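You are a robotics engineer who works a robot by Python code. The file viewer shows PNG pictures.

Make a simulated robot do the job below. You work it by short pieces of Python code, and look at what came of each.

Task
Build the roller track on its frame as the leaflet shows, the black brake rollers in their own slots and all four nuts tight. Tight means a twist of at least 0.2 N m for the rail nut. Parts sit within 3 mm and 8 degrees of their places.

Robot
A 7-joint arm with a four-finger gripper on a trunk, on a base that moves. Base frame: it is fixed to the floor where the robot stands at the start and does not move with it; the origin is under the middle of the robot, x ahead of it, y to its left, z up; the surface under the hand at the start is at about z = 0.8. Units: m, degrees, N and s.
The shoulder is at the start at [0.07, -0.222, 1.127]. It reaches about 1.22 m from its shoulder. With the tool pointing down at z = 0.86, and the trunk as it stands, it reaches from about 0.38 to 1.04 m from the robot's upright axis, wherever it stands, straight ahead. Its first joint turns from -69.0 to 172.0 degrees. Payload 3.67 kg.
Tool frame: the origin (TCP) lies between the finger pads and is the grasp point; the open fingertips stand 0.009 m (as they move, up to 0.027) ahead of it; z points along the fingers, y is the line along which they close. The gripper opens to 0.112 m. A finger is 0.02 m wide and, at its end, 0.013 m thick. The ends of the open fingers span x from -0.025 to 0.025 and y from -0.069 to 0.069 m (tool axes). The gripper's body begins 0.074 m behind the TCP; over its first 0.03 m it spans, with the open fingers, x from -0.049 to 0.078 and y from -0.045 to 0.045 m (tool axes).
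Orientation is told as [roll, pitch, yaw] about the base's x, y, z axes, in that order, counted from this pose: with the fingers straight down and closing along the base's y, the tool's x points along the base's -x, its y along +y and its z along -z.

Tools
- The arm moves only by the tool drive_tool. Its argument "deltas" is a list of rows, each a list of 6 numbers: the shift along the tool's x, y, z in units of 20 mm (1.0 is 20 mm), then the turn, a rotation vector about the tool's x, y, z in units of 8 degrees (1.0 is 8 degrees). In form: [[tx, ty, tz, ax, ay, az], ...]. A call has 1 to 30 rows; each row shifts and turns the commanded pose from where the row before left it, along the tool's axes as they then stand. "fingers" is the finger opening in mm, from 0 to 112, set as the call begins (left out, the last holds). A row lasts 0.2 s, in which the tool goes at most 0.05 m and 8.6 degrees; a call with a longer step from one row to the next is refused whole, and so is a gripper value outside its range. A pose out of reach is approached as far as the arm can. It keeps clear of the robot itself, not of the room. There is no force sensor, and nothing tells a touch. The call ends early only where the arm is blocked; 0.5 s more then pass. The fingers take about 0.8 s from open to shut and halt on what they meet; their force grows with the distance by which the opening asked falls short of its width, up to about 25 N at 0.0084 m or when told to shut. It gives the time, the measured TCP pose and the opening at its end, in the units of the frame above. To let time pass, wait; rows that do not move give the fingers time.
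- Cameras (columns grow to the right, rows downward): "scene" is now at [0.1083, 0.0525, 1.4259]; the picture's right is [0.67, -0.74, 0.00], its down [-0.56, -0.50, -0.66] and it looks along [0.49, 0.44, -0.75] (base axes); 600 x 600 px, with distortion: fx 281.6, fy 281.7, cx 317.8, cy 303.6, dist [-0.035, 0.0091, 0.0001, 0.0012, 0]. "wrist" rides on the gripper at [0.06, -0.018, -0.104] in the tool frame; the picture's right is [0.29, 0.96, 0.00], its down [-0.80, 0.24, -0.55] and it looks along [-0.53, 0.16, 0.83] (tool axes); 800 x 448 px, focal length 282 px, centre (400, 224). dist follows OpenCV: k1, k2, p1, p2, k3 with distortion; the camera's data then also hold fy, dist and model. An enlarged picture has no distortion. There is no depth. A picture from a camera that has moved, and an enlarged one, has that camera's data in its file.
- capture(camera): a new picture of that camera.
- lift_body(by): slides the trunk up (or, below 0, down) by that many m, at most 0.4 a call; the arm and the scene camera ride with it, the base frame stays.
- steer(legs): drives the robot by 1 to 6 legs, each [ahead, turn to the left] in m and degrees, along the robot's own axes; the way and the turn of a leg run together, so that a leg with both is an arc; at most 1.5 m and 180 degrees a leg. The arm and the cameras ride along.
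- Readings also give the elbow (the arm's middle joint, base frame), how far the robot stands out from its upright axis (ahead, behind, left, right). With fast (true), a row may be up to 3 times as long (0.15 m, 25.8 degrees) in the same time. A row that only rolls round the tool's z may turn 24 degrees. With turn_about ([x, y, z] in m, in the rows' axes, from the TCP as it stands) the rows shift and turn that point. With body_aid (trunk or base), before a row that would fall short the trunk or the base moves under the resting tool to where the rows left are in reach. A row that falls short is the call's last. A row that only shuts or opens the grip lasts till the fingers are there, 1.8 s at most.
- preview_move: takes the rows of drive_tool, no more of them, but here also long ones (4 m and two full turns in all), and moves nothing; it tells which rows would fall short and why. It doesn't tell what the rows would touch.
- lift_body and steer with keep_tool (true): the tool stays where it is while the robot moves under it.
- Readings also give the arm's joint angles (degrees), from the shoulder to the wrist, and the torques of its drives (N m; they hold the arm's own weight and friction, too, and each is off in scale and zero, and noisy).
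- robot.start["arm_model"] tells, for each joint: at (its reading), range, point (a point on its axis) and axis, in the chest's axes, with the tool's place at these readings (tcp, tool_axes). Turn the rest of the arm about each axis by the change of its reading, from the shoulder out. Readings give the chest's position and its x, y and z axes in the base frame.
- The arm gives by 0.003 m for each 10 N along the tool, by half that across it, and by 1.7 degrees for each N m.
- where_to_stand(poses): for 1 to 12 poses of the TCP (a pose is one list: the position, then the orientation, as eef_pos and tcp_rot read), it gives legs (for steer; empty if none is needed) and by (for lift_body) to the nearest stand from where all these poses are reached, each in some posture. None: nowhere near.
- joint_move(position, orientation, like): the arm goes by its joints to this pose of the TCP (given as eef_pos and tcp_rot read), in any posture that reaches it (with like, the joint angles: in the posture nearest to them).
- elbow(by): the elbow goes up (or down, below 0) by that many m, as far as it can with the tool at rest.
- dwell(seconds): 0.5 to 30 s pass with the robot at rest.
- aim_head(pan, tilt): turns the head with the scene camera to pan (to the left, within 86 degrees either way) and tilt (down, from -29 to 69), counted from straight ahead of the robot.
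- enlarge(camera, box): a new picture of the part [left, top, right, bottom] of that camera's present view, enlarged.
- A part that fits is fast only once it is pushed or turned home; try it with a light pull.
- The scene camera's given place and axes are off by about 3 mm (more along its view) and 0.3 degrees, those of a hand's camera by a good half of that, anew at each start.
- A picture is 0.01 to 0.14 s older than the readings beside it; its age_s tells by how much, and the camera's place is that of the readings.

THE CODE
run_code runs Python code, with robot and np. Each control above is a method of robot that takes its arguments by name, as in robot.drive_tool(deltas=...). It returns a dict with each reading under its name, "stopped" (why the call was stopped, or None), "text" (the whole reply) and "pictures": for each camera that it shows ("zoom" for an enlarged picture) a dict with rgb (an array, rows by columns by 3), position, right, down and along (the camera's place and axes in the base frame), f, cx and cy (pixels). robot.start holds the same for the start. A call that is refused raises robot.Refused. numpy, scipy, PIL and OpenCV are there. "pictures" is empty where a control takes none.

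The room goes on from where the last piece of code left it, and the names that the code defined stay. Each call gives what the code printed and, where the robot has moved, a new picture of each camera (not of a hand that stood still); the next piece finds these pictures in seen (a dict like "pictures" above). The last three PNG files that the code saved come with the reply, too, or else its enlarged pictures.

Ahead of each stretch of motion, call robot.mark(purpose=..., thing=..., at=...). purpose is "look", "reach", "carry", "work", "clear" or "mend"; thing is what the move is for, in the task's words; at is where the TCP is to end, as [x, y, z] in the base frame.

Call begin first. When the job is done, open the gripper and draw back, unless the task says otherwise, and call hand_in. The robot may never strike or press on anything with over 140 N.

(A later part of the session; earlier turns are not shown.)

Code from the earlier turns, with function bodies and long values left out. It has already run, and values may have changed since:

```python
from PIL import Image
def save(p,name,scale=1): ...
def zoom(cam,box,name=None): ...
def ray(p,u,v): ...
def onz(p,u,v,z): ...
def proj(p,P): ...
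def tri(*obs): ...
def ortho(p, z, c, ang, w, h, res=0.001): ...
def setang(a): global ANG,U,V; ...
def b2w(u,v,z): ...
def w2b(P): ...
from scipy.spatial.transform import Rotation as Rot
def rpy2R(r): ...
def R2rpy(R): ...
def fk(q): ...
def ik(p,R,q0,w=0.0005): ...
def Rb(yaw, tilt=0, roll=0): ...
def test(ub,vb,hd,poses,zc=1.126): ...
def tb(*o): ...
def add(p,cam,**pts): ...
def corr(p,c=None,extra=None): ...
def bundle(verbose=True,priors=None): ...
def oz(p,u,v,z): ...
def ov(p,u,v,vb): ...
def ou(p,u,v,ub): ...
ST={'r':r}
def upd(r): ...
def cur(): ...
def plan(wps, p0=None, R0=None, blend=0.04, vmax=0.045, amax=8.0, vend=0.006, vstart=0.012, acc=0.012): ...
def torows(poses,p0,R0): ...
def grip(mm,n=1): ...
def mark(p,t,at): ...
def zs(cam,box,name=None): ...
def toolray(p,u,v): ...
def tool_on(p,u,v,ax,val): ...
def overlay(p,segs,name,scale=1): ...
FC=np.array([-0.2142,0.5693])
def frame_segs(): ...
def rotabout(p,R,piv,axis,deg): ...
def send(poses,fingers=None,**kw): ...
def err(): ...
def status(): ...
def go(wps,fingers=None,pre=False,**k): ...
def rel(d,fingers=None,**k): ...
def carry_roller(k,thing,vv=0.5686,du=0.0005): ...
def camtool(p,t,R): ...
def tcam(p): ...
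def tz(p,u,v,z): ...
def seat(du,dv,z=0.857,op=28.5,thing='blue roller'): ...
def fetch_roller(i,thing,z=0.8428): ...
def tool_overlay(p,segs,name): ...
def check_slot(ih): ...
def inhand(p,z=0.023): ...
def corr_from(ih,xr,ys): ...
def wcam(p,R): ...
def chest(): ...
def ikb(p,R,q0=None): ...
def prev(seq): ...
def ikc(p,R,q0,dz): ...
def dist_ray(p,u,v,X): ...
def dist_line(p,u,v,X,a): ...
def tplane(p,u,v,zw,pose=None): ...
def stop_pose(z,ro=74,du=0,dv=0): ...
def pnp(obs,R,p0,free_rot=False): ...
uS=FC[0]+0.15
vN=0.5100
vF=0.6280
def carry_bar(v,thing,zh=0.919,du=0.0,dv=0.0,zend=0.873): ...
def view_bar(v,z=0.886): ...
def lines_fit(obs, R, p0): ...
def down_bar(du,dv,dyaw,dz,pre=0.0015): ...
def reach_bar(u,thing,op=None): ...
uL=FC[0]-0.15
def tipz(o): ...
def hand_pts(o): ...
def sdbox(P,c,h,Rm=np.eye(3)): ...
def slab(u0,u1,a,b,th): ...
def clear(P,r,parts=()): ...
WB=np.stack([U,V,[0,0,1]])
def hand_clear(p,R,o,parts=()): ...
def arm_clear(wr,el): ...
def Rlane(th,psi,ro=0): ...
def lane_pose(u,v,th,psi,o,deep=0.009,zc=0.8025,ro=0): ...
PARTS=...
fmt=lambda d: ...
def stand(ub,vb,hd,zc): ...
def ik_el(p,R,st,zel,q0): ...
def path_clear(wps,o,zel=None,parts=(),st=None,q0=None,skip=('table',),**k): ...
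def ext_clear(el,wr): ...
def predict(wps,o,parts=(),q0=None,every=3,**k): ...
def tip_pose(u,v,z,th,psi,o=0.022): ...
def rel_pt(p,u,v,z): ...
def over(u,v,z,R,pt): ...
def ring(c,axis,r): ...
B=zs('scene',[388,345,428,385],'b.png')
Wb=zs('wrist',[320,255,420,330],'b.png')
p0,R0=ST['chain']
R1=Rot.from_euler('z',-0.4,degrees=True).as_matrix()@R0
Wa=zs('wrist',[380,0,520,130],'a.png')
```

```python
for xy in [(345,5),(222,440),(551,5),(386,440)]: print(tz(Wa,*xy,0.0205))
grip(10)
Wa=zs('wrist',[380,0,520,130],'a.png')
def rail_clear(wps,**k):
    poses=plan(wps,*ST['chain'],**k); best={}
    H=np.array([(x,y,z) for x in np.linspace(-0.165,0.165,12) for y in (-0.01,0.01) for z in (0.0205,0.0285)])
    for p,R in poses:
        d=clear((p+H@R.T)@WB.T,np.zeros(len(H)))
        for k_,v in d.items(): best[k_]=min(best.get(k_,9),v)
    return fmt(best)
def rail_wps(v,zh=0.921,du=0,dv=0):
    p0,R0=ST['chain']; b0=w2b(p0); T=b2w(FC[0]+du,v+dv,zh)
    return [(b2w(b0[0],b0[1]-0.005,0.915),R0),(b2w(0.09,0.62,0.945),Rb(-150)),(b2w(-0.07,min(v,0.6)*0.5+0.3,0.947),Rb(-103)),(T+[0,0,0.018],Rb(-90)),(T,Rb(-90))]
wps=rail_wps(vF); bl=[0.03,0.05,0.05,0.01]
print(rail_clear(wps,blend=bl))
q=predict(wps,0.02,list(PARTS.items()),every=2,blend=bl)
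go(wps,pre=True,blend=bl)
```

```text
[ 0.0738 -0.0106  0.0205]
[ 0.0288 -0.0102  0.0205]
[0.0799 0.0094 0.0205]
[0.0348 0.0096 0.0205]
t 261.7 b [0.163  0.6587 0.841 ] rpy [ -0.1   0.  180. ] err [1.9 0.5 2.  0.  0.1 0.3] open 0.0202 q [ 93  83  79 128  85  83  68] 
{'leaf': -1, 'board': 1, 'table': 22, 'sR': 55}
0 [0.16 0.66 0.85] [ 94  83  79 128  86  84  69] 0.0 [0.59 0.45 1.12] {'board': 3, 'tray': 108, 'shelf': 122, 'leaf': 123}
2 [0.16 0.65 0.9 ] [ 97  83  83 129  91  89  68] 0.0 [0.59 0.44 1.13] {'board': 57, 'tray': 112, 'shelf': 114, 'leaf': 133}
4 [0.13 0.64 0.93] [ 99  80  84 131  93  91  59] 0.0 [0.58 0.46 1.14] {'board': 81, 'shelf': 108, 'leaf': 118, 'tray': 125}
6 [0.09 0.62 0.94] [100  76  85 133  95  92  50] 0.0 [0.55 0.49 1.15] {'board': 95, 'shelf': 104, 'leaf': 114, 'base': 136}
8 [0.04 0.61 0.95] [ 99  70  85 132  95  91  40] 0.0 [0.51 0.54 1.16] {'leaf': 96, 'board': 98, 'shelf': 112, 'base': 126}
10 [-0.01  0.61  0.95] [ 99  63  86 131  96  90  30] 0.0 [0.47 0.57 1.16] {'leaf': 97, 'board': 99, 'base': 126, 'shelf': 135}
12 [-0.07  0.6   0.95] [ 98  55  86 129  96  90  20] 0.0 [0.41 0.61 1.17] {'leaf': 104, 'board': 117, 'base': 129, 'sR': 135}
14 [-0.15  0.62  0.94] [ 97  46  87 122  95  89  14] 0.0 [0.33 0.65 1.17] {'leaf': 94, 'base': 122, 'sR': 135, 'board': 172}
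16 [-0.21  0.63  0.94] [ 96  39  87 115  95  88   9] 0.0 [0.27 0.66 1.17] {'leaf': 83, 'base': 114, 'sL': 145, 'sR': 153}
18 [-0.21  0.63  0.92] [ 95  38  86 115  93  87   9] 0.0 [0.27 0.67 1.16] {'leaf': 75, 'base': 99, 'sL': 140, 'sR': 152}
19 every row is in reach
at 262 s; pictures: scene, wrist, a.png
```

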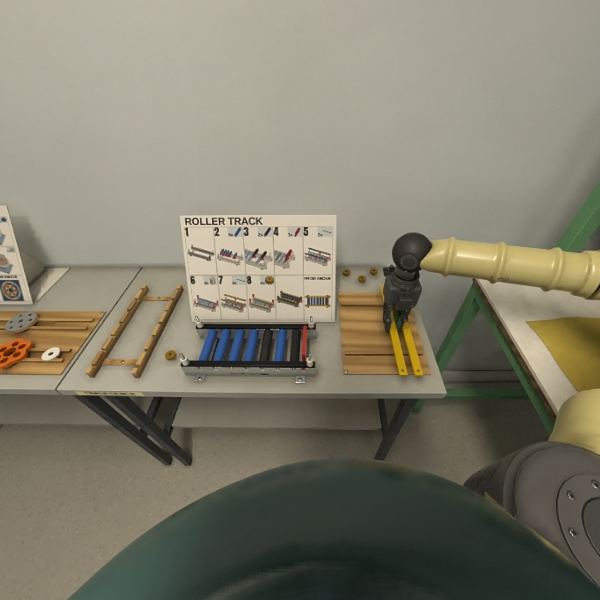

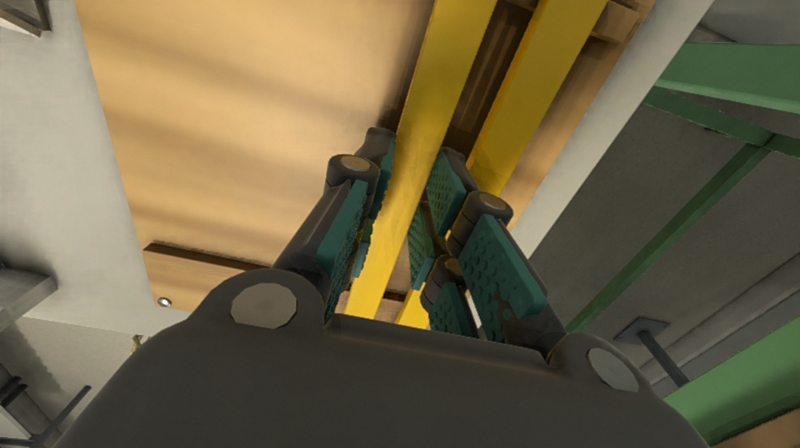

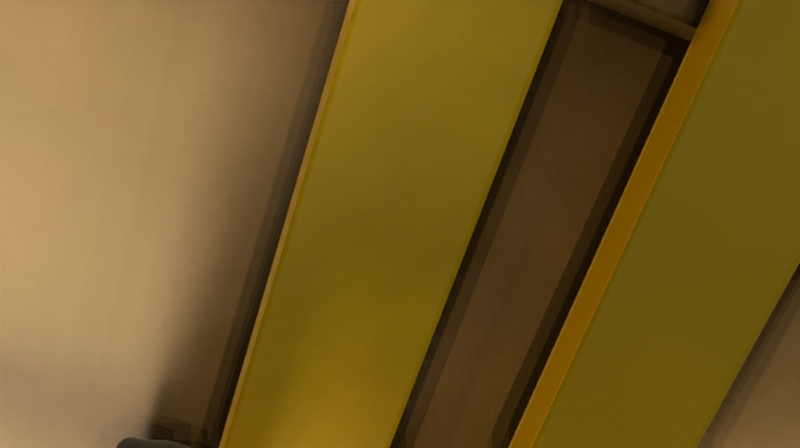

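```python
def rail_wps(v,zh=0.921,du=0,dv=0,a=(0.12,0.612,0.955,-145),b=(-0.02,0.58,0.957,-104)):
    p0,R0=ST['chain']; b0=w2b(p0); T=b2w(FC[0]+du,v+dv,zh)
    return [(b2w(b0[0],b0[1]-0.005,0.915),R0),(b2w(*a[:3]),Rb(a[3])),(b2w(*b[:3]),Rb(b[3])),(T+[0,0,0.02],Rb(-90)),(T,Rb(-90))]
for a in [(0.12,0.612,0.955,-145),(0.13,0.612,0.96,-140),(0.11,0.60,0.96,-148)]:
    wps=rail_wps(vF,a=a)
    poses=plan(wps,*ST['chain'],blend=bl); q=np.array(ST['r']['joint angles']); m=0
    for p,R in poses: q,e,el,wr=ikb(p,R,q); m=max(m,q[3])
    print(a,rail_clear(wps,blend=bl,vmax=0.015,amax=2.7),round(m),len(poses))
```

```text
(0.12, 0.612, 0.955, -145) {'board': 1, 'leaf': 11, 'table': 22, 'sR': 77} 135 20
(0.13, 0.612, 0.96, -140) {'board': 1, 'leaf': 19, 'table': 22, 'sR': 82} 135 20
(0.11, 0.6, 0.96, -148) {'board': 1, 'leaf': 16, 'table': 22, 'sR': 79} 136 20
at 262 s; pictures: none, as the robot has not moved
```

```python
kw=dict(a=(0.125,0.585,0.96,-142),b=(-0.02,0.565,0.957,-104))
wps=rail_wps(vF,du=-0.001,**kw)
poses=plan(wps,*ST['chain'],blend=bl); q=np.array(ST['r']['joint angles']); m=0
for p,R in poses: q,e,el,wr=ikb(p,R,q); m=max(m,q[3])
rc=rail_clear(wps,blend=bl,vmax=0.015,amax=2.7); print(rc,round(m),len(poses))
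if rc['leaf']>=28 and m<142.5:
    mark('carry','yellow rail',b2w(FC[0],vF,0.893))
    go(wps,blend=bl,vstart=0.008)
    print(ST['r']['joint torques'])
    EL,ER=view_bar(vF,0.89)
```

```text
{'board': 1, 'table': 22, 'leaf': 34, 'sR': 100} 138 20
t 266.4 b [-0.2143  0.6269  0.9225] rpy [ -0.3  -0.1 -90. ] err [ 0.9 -1.1  1.5 -0.3 -0.1 -0.1] open 0.0202 q [ 94  38  86 115  93  88   9] 
[41.64, -2.24, 19.15, 0.5, 0.03, 0.05, -0.09]
at 266 s; pictures: scene, wrist, a.png
```

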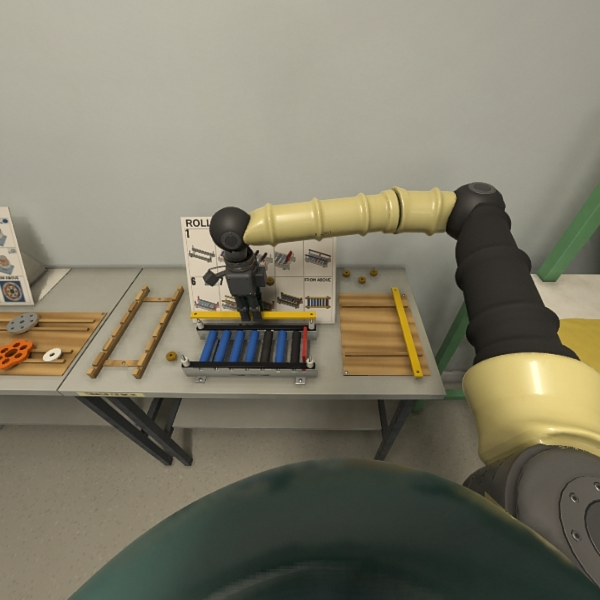

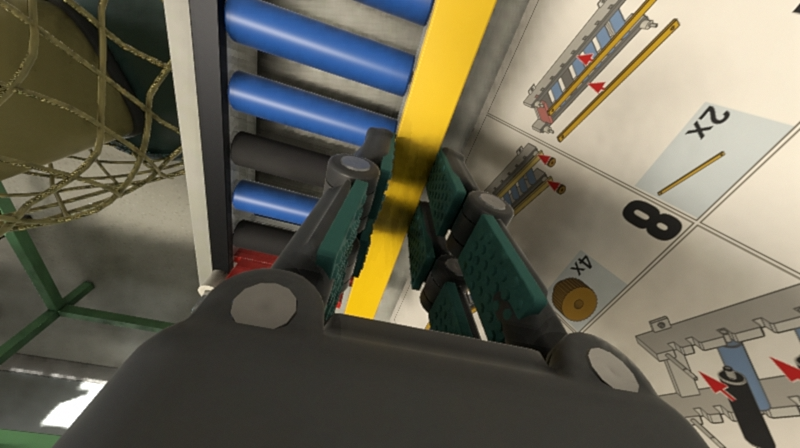

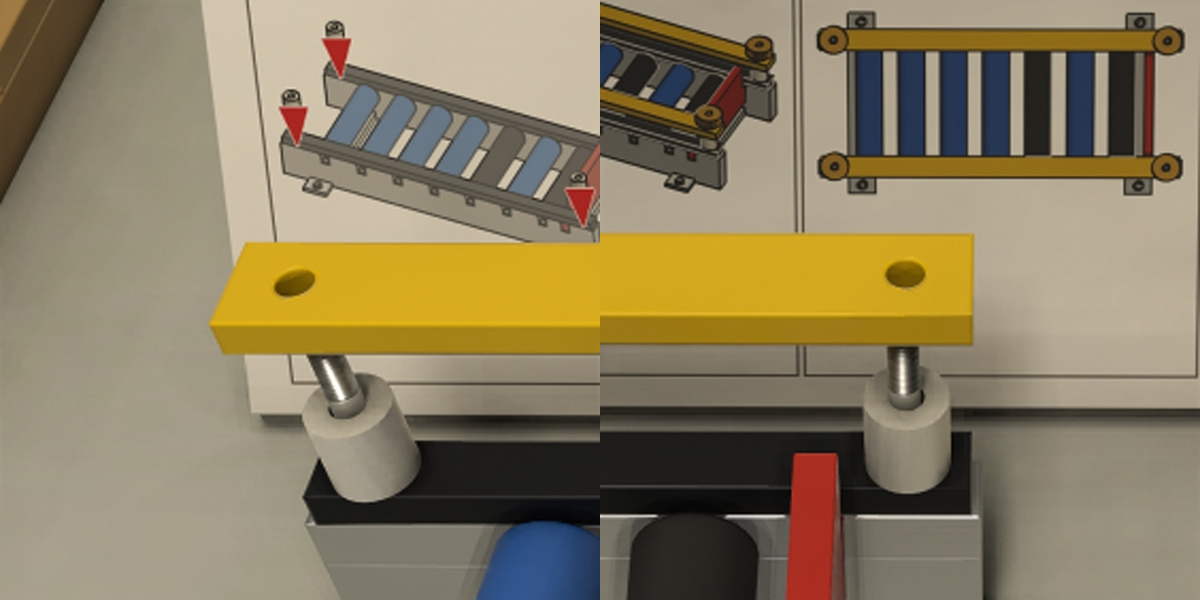

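```python
for zt in (0.901,0.902,0.903): print(zt,oz(EL,294.5,282,zt),oz(ER,305,273.5,zt))
print('spacer tops',oz(EL,346.5,403.5,0.8645),oz(ER,306.5,396,0.8645))
print('spacer bases',oz(EL,373,470,0.8465),oz(ER,309,463,0.8465))
Wa=zs('wrist',[150,0,520,200],'b.png')
Wb=zs('wrist',[170,200,450,340],'c.png')
```

```text
0.901 [-0.3631  0.625   0.901 ] [-0.0634  0.6259  0.901 ]
0.902 [-0.3625  0.624   0.902 ] [-0.0633  0.625   0.902 ]
0.903 [-0.3619  0.6231  0.903 ] [-0.0633  0.624   0.903 ]
spacer tops [-0.3659  0.6282  0.8645] [-0.0638  0.6289  0.8645]
spacer bases [-0.3662  0.6274  0.8465] [-0.0636  0.628   0.8465]
at 266 s; pictures: b.png, c.png
```

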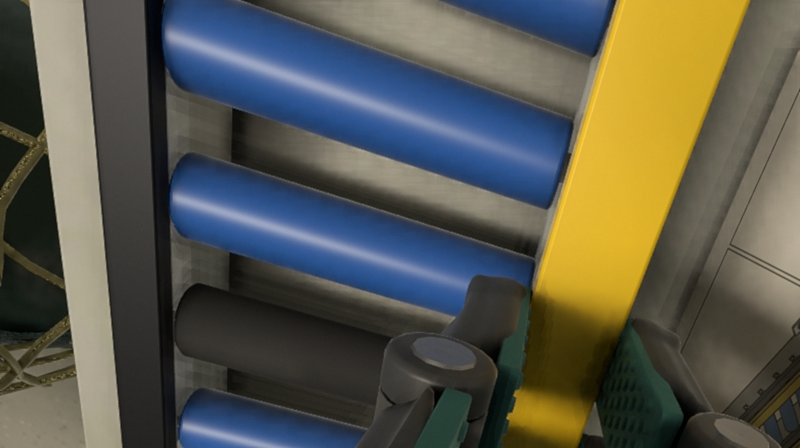

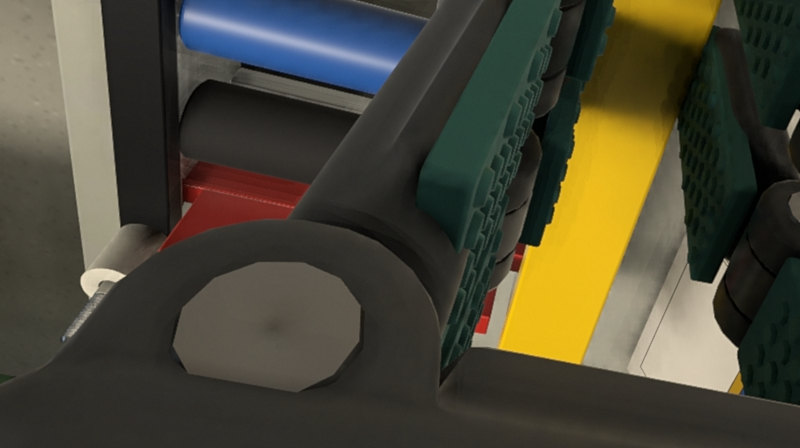

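```python
def ovl2(ps,segs,name):
    ims=[]
    for p in ps:
        overlay(p,segs,'tmp.png'); ims.append(np.array(Image.open('tmp.png')))
    Image.fromarray(np.hstack(ims)).save(name)
def bring(u,v,z,r): return [(u+r*np.cos(k),v+r*np.sin(k),z) for k in np.linspace(0,2*np.pi,40)]
segs=[]
for u_ in (uL,uS):
    segs+= [bring(u_,vF,z,0.003) for z in (0.8645,0.886)]+[bring(u_,vF,0.8645,0.008),bring(u_,vF,0.9005,0.0035)]
ovl2([EL,ER],segs,'a.png')
Wa=zs('wrist',[130,0,290,90],'b.png')
Wb=zs('wrist',[150,210,310,300],'c.png')
```

```text
at 266 s; pictures: a.png, b.png, c.png
```

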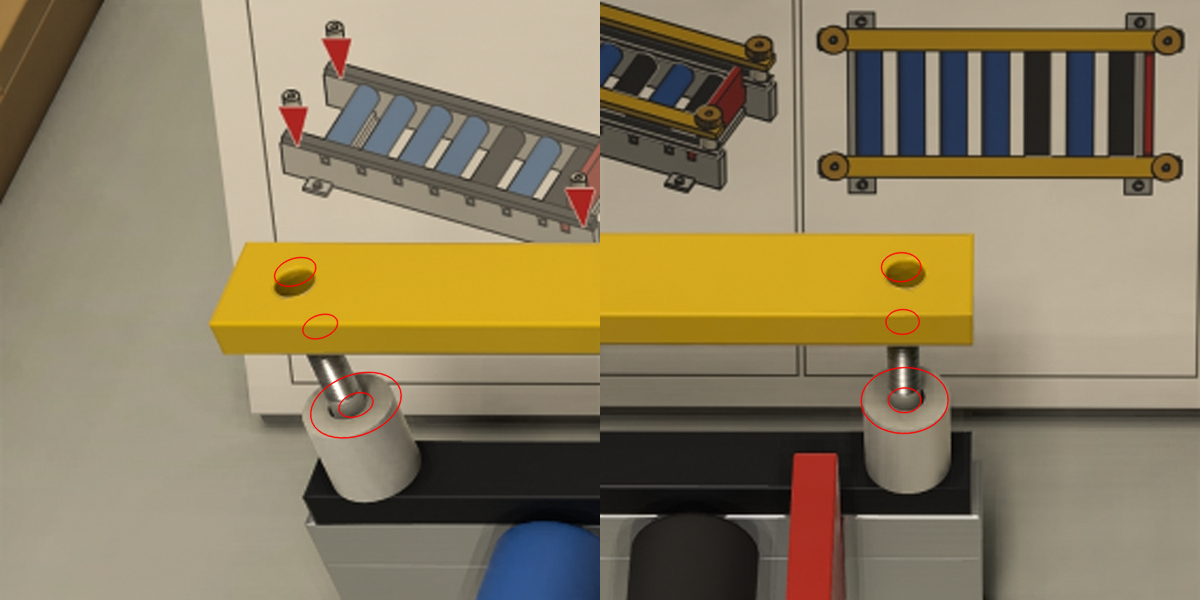

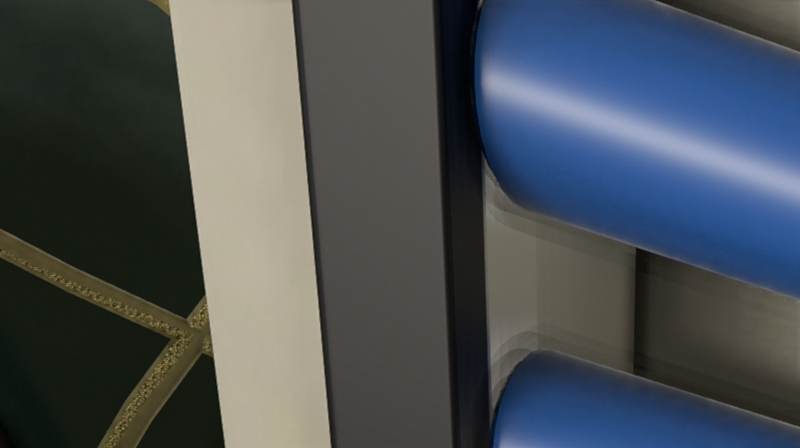

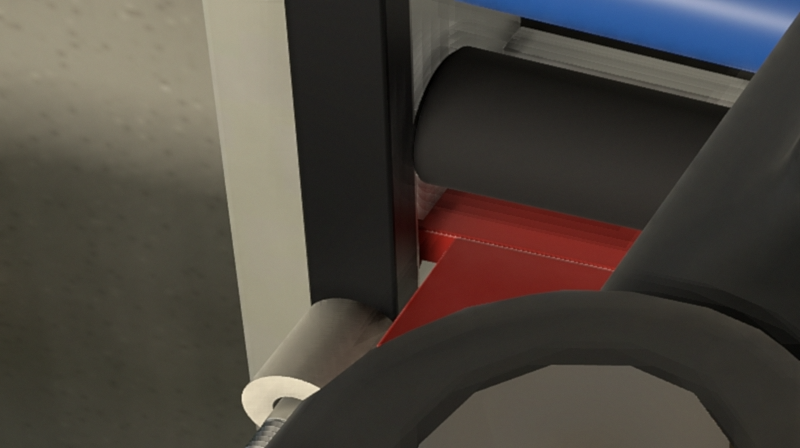

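```python
t,R=ST['chain']
for p_,xy in [(Wa,(293,5)),(Wa,(437,5)),(Wa,(330,440)),(Wa,(453,440)),(Wb,(286,5)),(Wb,(383,5)),(Wb,(310,290)),(Wb,(396,290))]:
    print(xy,w2b(t+R@tplane(p_,*xy,0.8465,pose=(t,R))).round(4))
Wc=zs('wrist',[380,0,520,130],'b.png')
Wd=zs('wrist',[320,250,440,325],'c.png')
Wf=zs('wrist',[170,262,250,307],'a.png')
```

```text
(293, 5) [-0.2594  0.5032  0.8465]
(437, 5) [-0.2636  0.517   0.8465]
(330, 440) [-0.2178  0.5031  0.8465]
(453, 440) [-0.2219  0.5168  0.8465]
(286, 5) [-0.1317  0.5034  0.8465]
(383, 5) [-0.1359  0.5172  0.8465]
(310, 290) [-0.0725  0.5033  0.8465]
(396, 290) [-0.0768  0.5174  0.8465]
at 266 s; pictures: b.png, c.png, a.png
```

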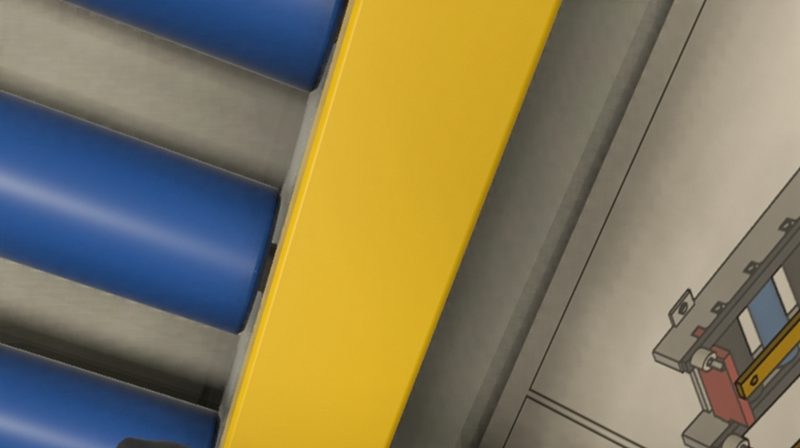

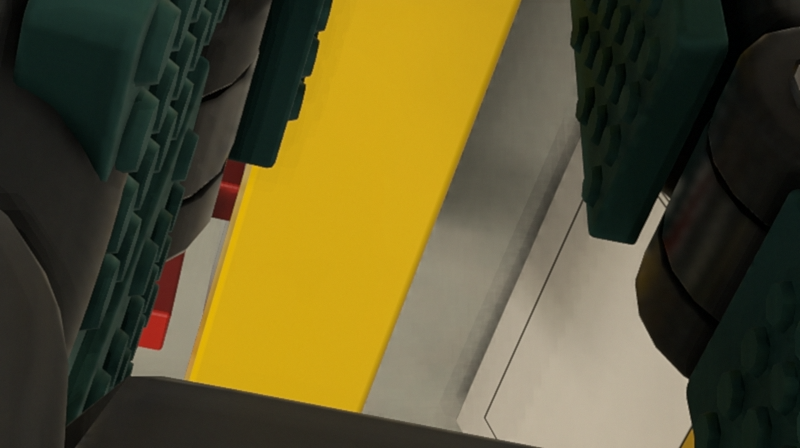

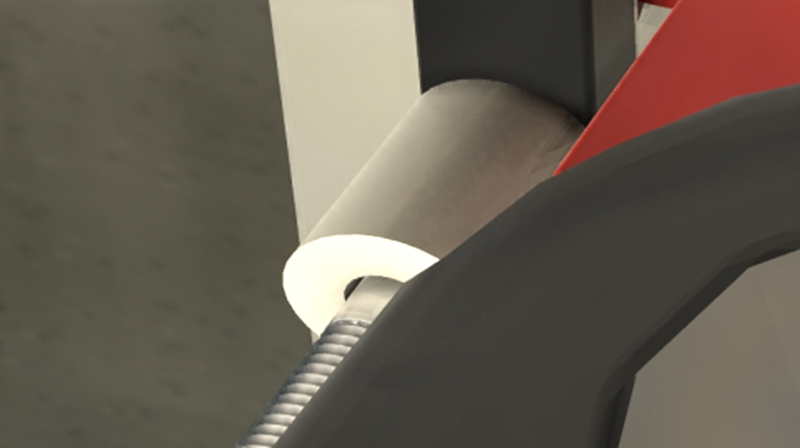

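```python
for p_,a,b in [(Wc,(353,5),(559,5)),(Wc,(231,440),(392,440)),(Wd,(194,378),(362,410))]:
    a_=tz(p_,*a,0.0205); b_=tz(p_,*b,0.0205); print(a_,b_,((a_+b_)/2).round(4),round(b_[1]-a_[1],4))
down_bar(-0.0009,0.0009,0,-0.0085)
EL,ER=view_bar(vF,0.885)
```

```text
[ 0.074  -0.0098  0.0205] [0.0801 0.0102 0.0205] [0.0771 0.0002 0.0205] 0.02
[ 0.0292 -0.0091  0.0205] [0.035  0.0103 0.0205] [0.0321 0.0006 0.0205] 0.0194
[-0.0985 -0.0092  0.0205] [-0.0983  0.0102  0.0205] [-0.0984  0.0005  0.0205] 0.0194
t 267.5 b [-0.2158  0.6275  0.9132] rpy [ -0.3  -0.1 -90. ] err [ 0.3 -1.4  0.7 -0.3 -0.1 -0.1] open 0.0202 q [ 94  38  86 115  92  87   9] 
[40.32, -2.7, 19.88, 1.18, 0.19, 0.08, -0.09]
at 268 s; pictures: scene, wrist, a.png
```

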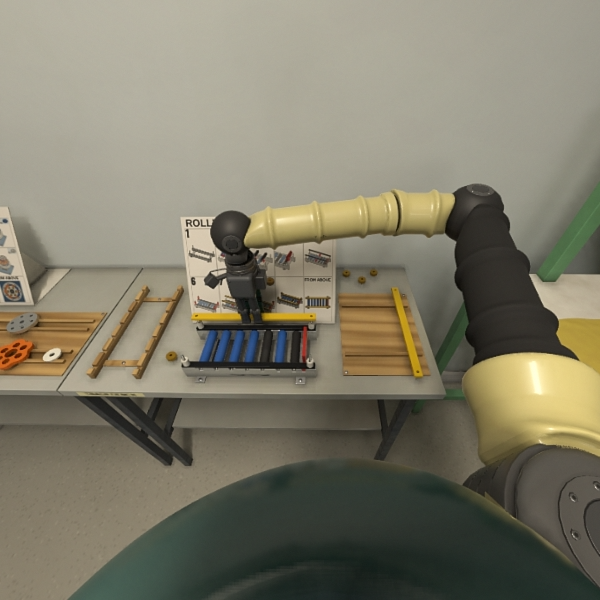

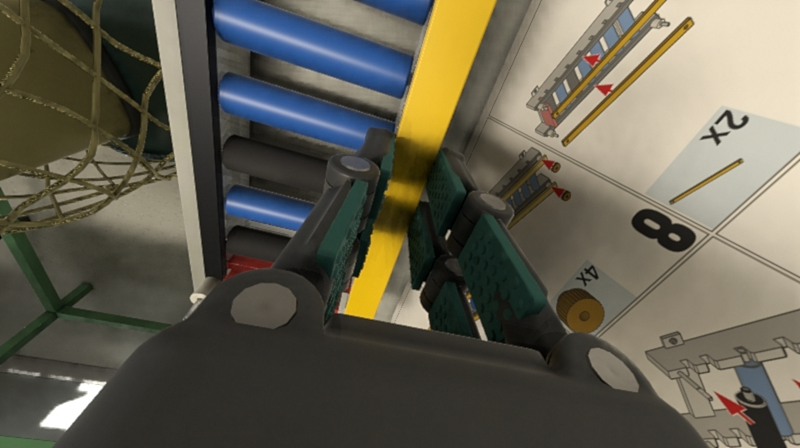

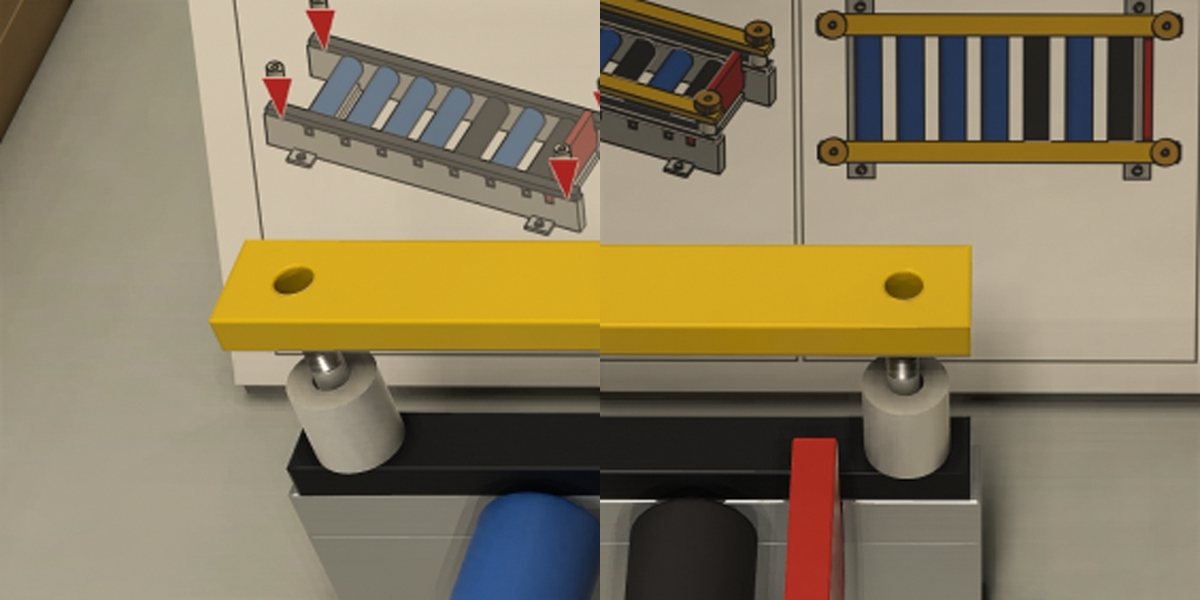

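```python
r=rel((0,0,-0.007),vmax=0.003,vstart=0.002,vend=0.002,acc=0.001)
print(ST['r']['joint torques'])
EL,ER=view_bar(vF,0.88)
```

```text
t 268.7 b [-0.2148  0.6272  0.9063] rpy [ -0.3  -0.1 -90.1] err [ 1.3 -1.7  0.8 -0.3 -0.1 -0.2] open 0.0202 q [ 94  38  86 115  92  87   9] 
[40.44, -1.16, 18.74, 0.38, -0.19, 0.18, -0.29]
at 269 s; pictures: scene, wrist, a.png
```

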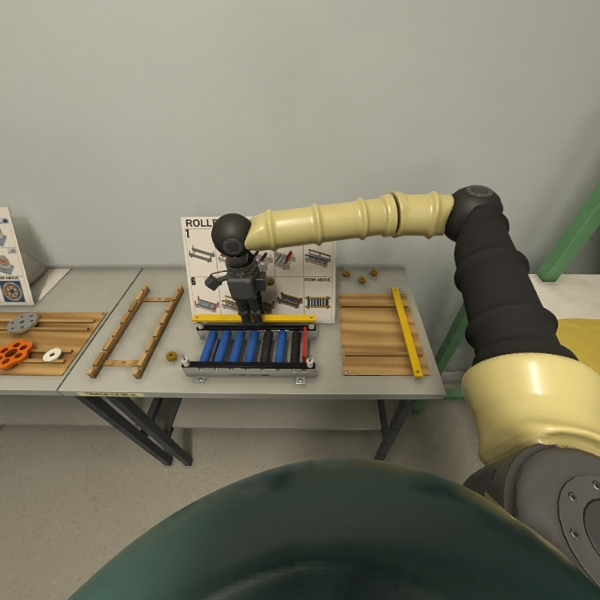

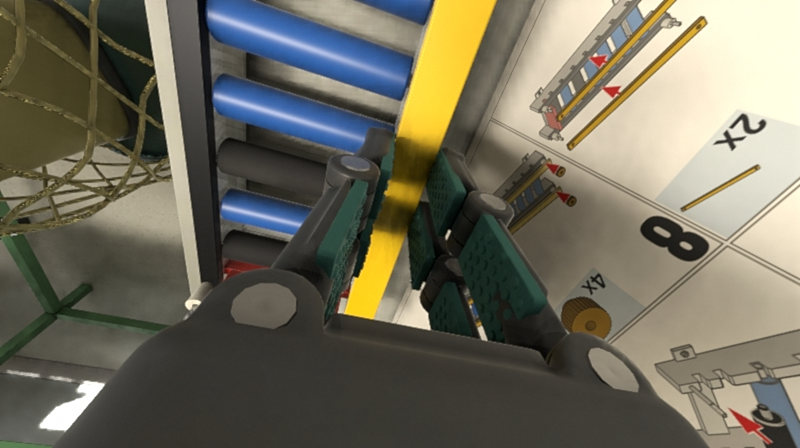

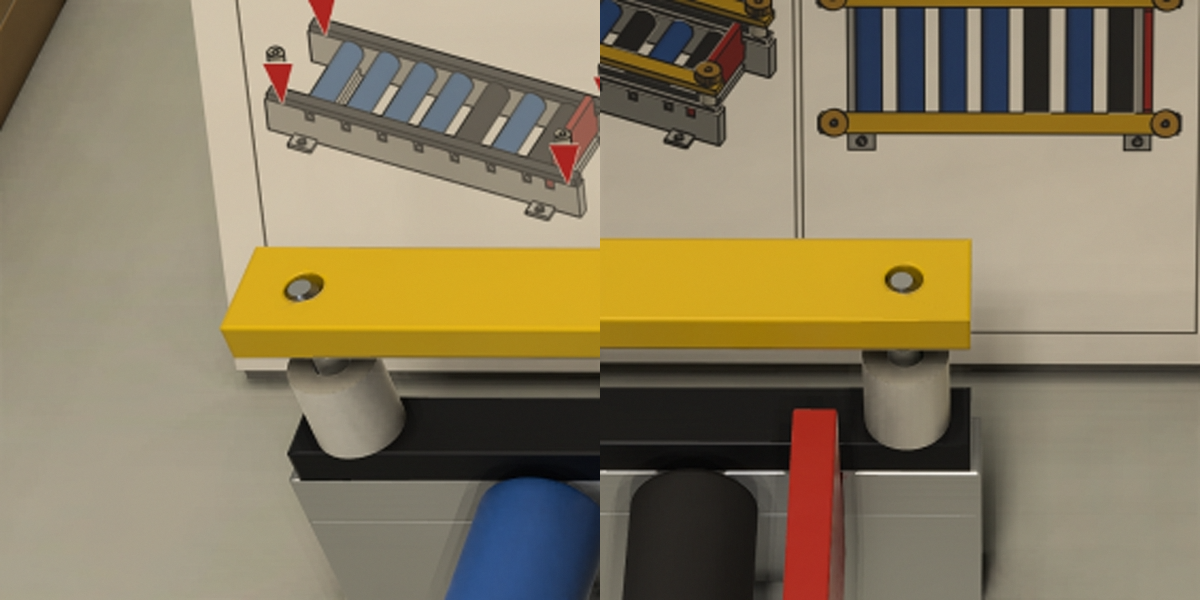

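```python
r=rel((-0.0002,0,-0.0128),vmax=0.005,vstart=0.003,vend=0.002,acc=0.002)
print(ST['r']['joint torques'])
EL,ER=view_bar(vF,0.875)
p0,R0=ST['chain']; b0=w2b(p0)
u=0.2012-0.0015
wps=[(b2w(b0[0],b0[1],0.935),R0),(b2w(-0.03,0.625,0.945),Rb(-125)),(b2w(u-0.01,0.658,0.925),Rb(-177)),(b2w(u,0.658,0.883),Rb(-180))]
q=predict(wps,0.028,list(PARTS.items()),every=3,blend=[0.02,0.05,0.02])
```

```text
t 269.7 b [-0.2158  0.6271  0.8959] rpy [ -0.2   0.  -90. ] err [ 0.5 -1.8  3.2 -0.2  0.  -0. ] open 0.0202 q [ 93  38  85 115  91  86   9] 
[36.13, -3.99, 16.89, 0.81, 0.01, -0.44, -0.28]
0 [-0.22  0.63  0.9 ] [ 94  38  85 115  92  87   9] 0.0 [0.26 0.67 1.15] {'leaf': 62, 'base': 81, 'sL': 137, 'sR': 151}
3 [-0.15  0.63  0.94] [ 96  46  86 120  94  89  19] 0.0 [0.33 0.65 1.17] {'leaf': 76, 'base': 113, 'sR': 125, 'board': 169}
6 [-0.03  0.63  0.94] [ 98  60  86 128  95  90  35] 0.0 [0.45 0.59 1.16] {'leaf': 75, 'board': 99, 'sR': 113, 'base': 117}
9 [0.07 0.64 0.94] [ 98  72  85 130  93  90  47] 0.0 [0.53 0.52 1.15] {'leaf': 87, 'board': 88, 'shelf': 108, 'base': 116}
12 [0.16 0.65 0.93] [ 98  83  84 129  92  91  58] 0.0 [0.59 0.44 1.14] {'board': 79, 'shelf': 107, 'tray': 117, 'leaf': 134}
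15 [0.2  0.66 0.89] [ 95  87  82 128  89  88  63] 0.0 [0.61 0.41 1.13] {'board': 40, 'tray': 103, 'shelf': 116, 'leaf': 164}
16 [0.2  0.66 0.88] [ 95  87  82 128  88  87  63] 0.0 [0.61 0.41 1.13] {'board': 35, 'tray': 102, 'shelf': 117, 'leaf': 164}
at 270 s; pictures: scene, wrist, a.png
```

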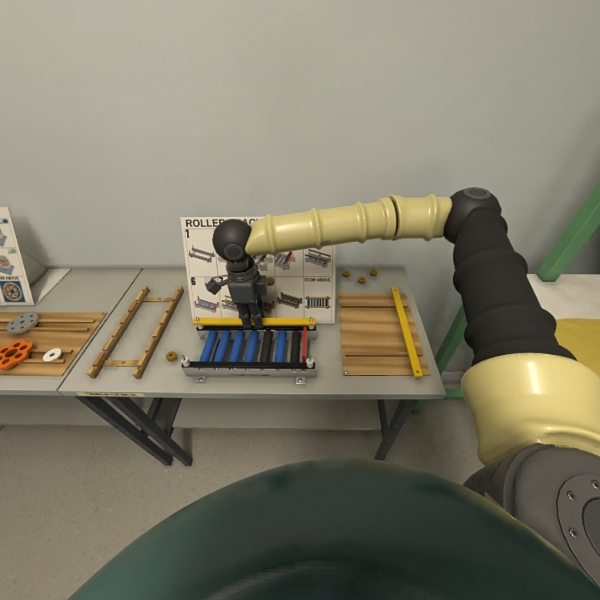

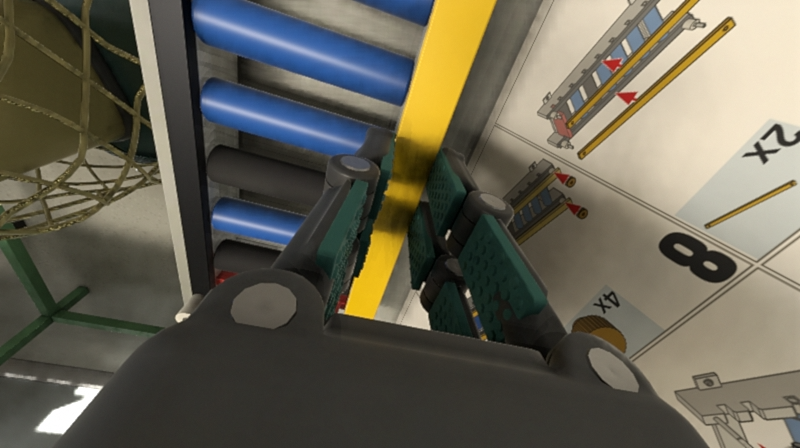

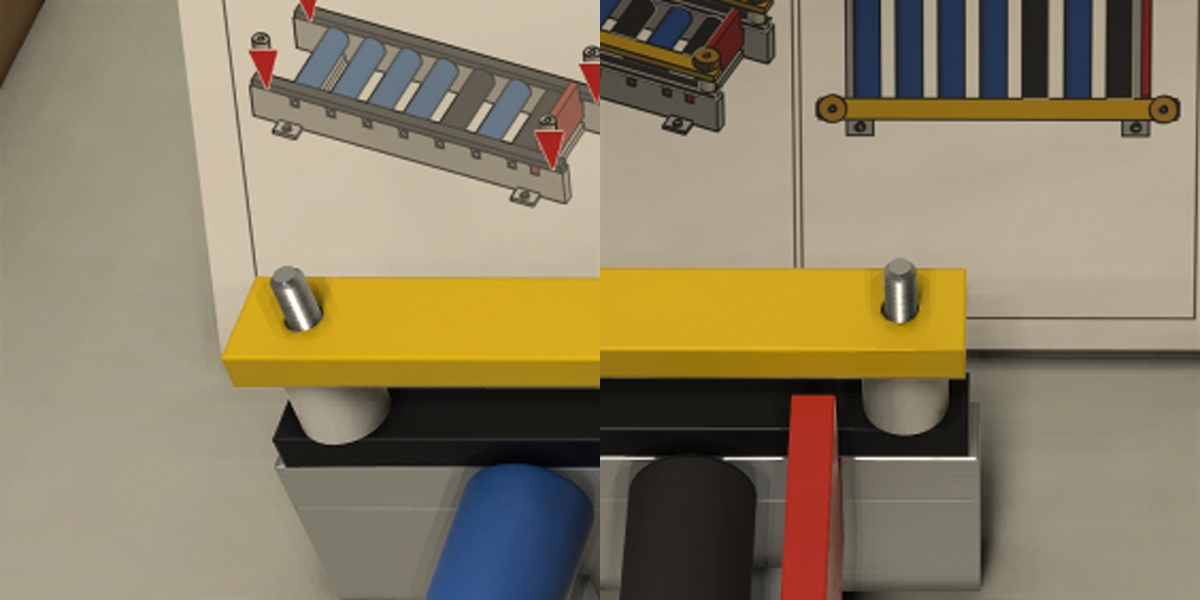

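```python
mark("clear","yellow rail",wps[0][0])
grip(28)
mark("reach","yellow rail",b2w(u,0.658,0.841))
go(wps,blend=[0.02,0.05,0.02])
EL,ER=view_bar(vF,0.875)
B=zs('scene',[395,348,435,388],'b.png')
Wa=zs('wrist',[380,0,480,100])
Wb=zs('wrist',[320,255,420,330])
Image.fromarray(np.vstack([Wa['rgb'],Wb['rgb']]).astype(np.uint8)).save('c.png')
```

```text
t 270.5 b [-0.2155  0.6283  0.893 ] rpy [ -0.3   0.  -90. ] err [ 0.8 -0.6  0.3 -0.3  0.  -0. ] open 0.0276 q [ 93  38  85 115  91  86   9] 
t 274.4 b [0.2019 0.6571 0.8852] rpy [  -0.1   -0.1 -179.6] err [ 2.2 -0.9  2.2 -0.1  0.1  0.4] open 0.0276 q [ 98  88  79 128  89  88  63]
at 274 s; pictures: scene, wrist, a.png, b.png, c.png
```

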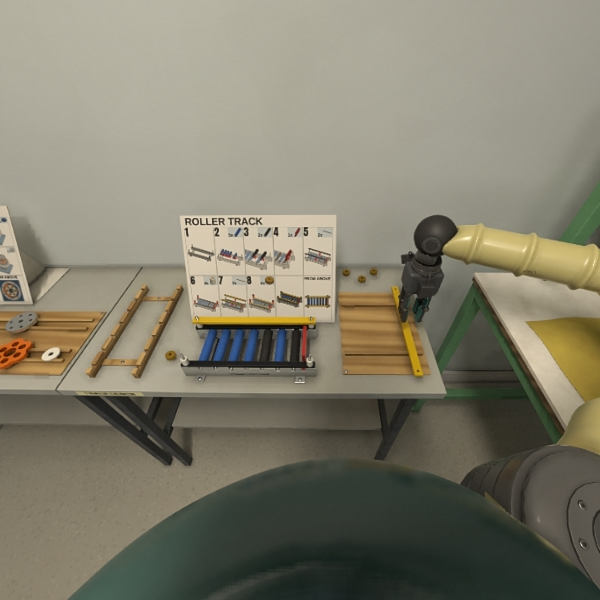

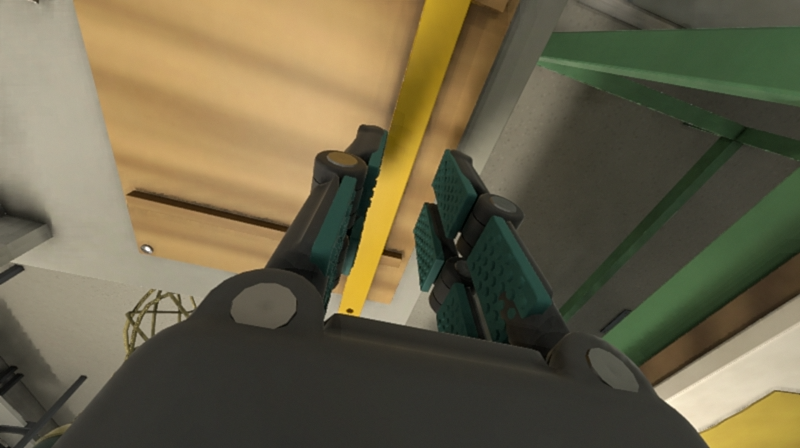

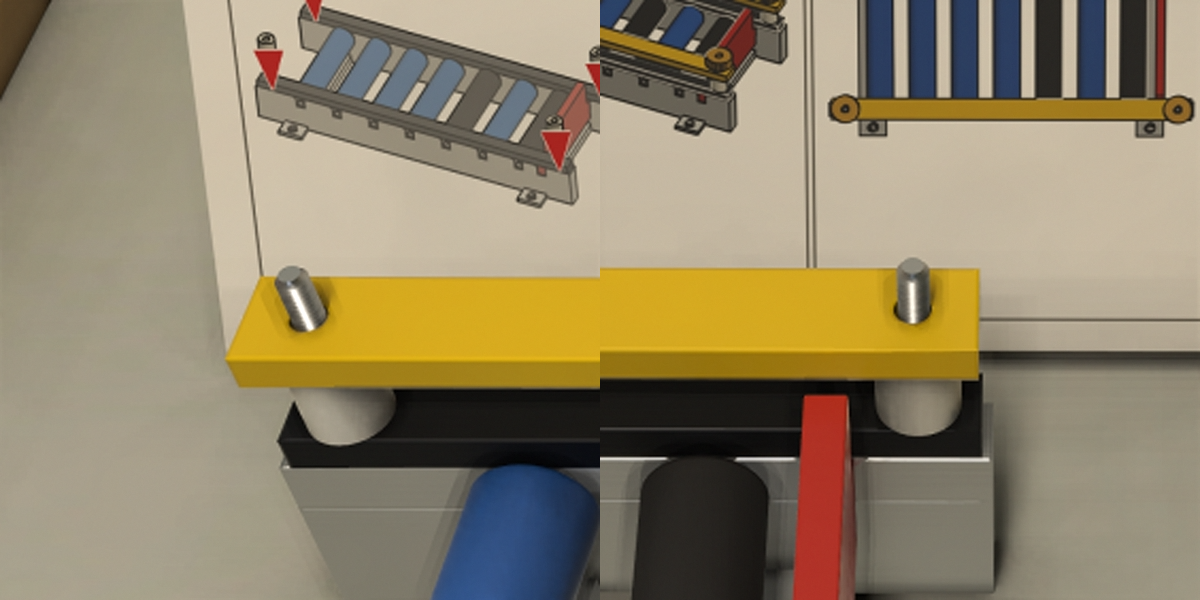

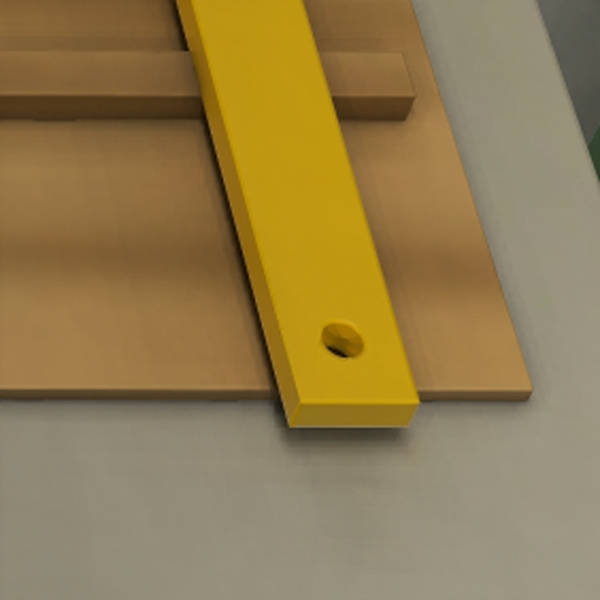

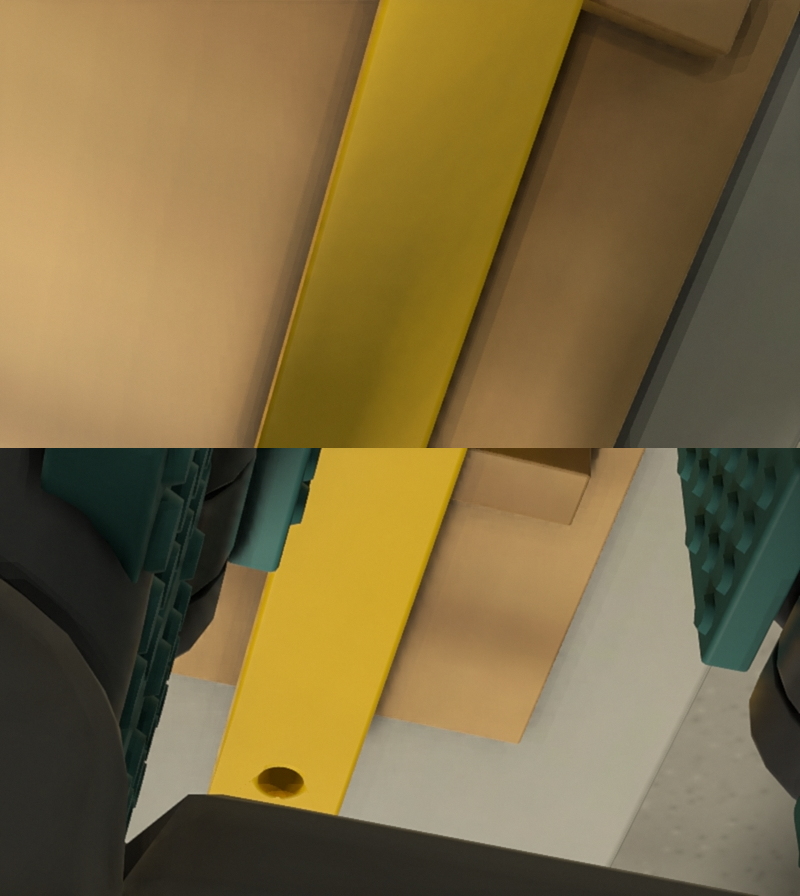

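```python
zt=0.0645
E=[tz(Wa,382,5,zt),tz(Wa,581,5,zt),tz(Wa,262,440,zt),tz(Wa,429,440,zt)]; H_=tz(Wb,280,334,zt)
print(E,H_)
xs=np.array([(E[0][0]+E[1][0])/2,(E[2][0]+E[3][0])/2,H_[0]]); ys=np.array([(E[0][1]+E[1][1])/2,(E[2][1]+E[3][1])/2,H_[1]])
k,y0=np.polyfit(xs,ys,1); print(np.degrees(k),y0,H_[0]+0.15)
p0,R0=ST['chain']; R1=Rot.from_euler('z',-np.degrees(k)*0.8,degrees=True).as_matrix()@R0
dv=H_[0]+0.15
if abs(y0)<0.004 and abs(dv)<0.003:
    go([(p0+b2w(y0,dv,-0.025),R1),(p0+b2w(y0,dv,-0.044),R1)],vmax=0.014,vstart=0.006,vend=0.003,acc=0.004,blend=0.008)
    print(ST['r']['joint torques'])
    grip(10)
    Wc=zs('wrist',[380,0,520,130],'a.png')
```

```text
[array([ 0.0776, -0.0114,  0.0645]), array([0.0837, 0.0086, 0.0645]), array([ 0.0332, -0.0113,  0.0645]), array([0.0392, 0.0085, 0.0645])] [-0.1499 -0.0027  0.0645]
0.3356167360425886 -0.0017594199231238587 0.00012361849243214262
t 276.0 b [0.1989 0.6587 0.8402] rpy [  0.1  -0.3 180. ] err [ 1.   0.6  1.2 -0.3 -0.1  0.2] open 0.0276 q [ 96  87  76 128  85  83  64] 
[18.34, -6.25, 17.66, 1.6, -0.02, -0.13, -0.07]
t 276.5 b [0.1994 0.6591 0.8398] rpy [  0.   -0.3 180. ] err [ 1.5  0.9  0.8 -0.3  0.   0.2] open 0.0201 q [ 96  87  76 128  85  83  64]
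at 277 s; pictures: scene, wrist, a.png
```

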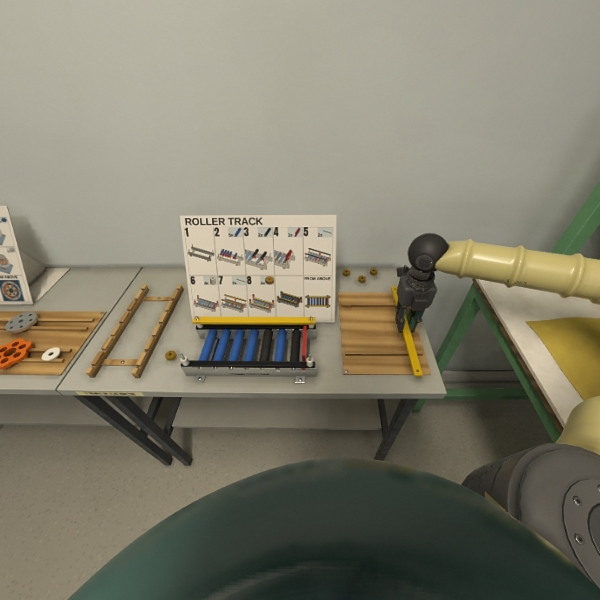

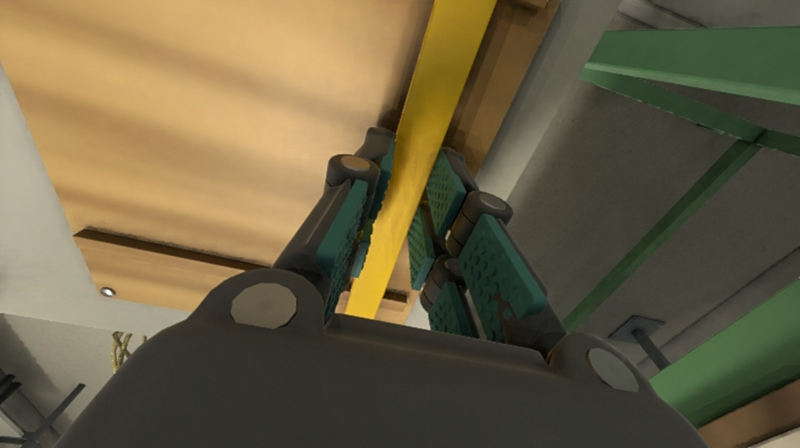

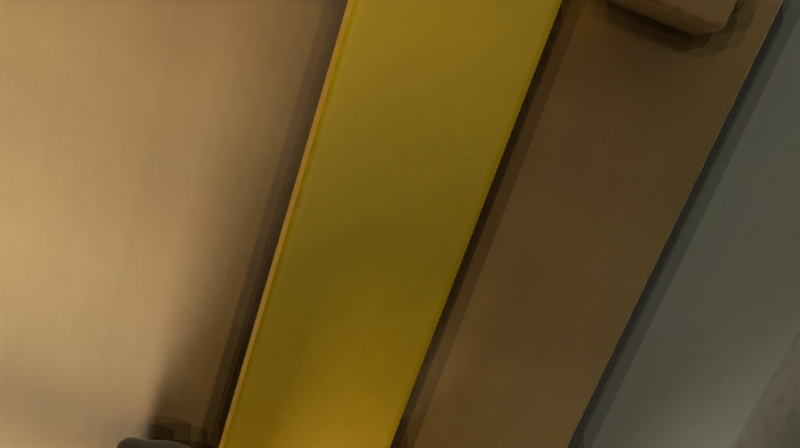

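```python
kw=dict(a=(0.145,0.59,0.955,-142),b=(-0.03,0.548,0.955,-104))
wps=rail_wps(vN,du=-0.0018,dv=0.0007,**kw)
poses=plan(wps,*ST['chain'],blend=bl); q=np.array(ST['r']['joint angles']); m=0
for p,R in poses: q,e,el,wr=ikb(p,R,q); m=max(m,q[3])
rc=rail_clear(wps,blend=bl,vmax=0.015,amax=2.7); print(rc,round(m),len(poses))
if rc.get('leaf',99)>=28 and m<142.5:
    mark('carry','yellow rail',b2w(FC[0],vN,0.893))
    go(wps,blend=bl,vstart=0.008)
    print(ST['r']['joint torques'])
    EL,ER=view_bar(vN,0.885)
```

```text
{'board': 1, 'table': 22, 'leaf': 38, 'sR': 107} 138 20
t 280.8 b [-0.2146  0.5093  0.9219] rpy [  0.1  -0.4 -90. ] err [ 1.4 -1.4  0.9  0.1 -0.4  0.1] open 0.0201 q [ 98  35  84 127  94  85  24] 
[37.83, -2.77, 18.01, -0.34, 0.0, -0.07, 0.02]
at 281 s; pictures: scene, wrist, a.png
```

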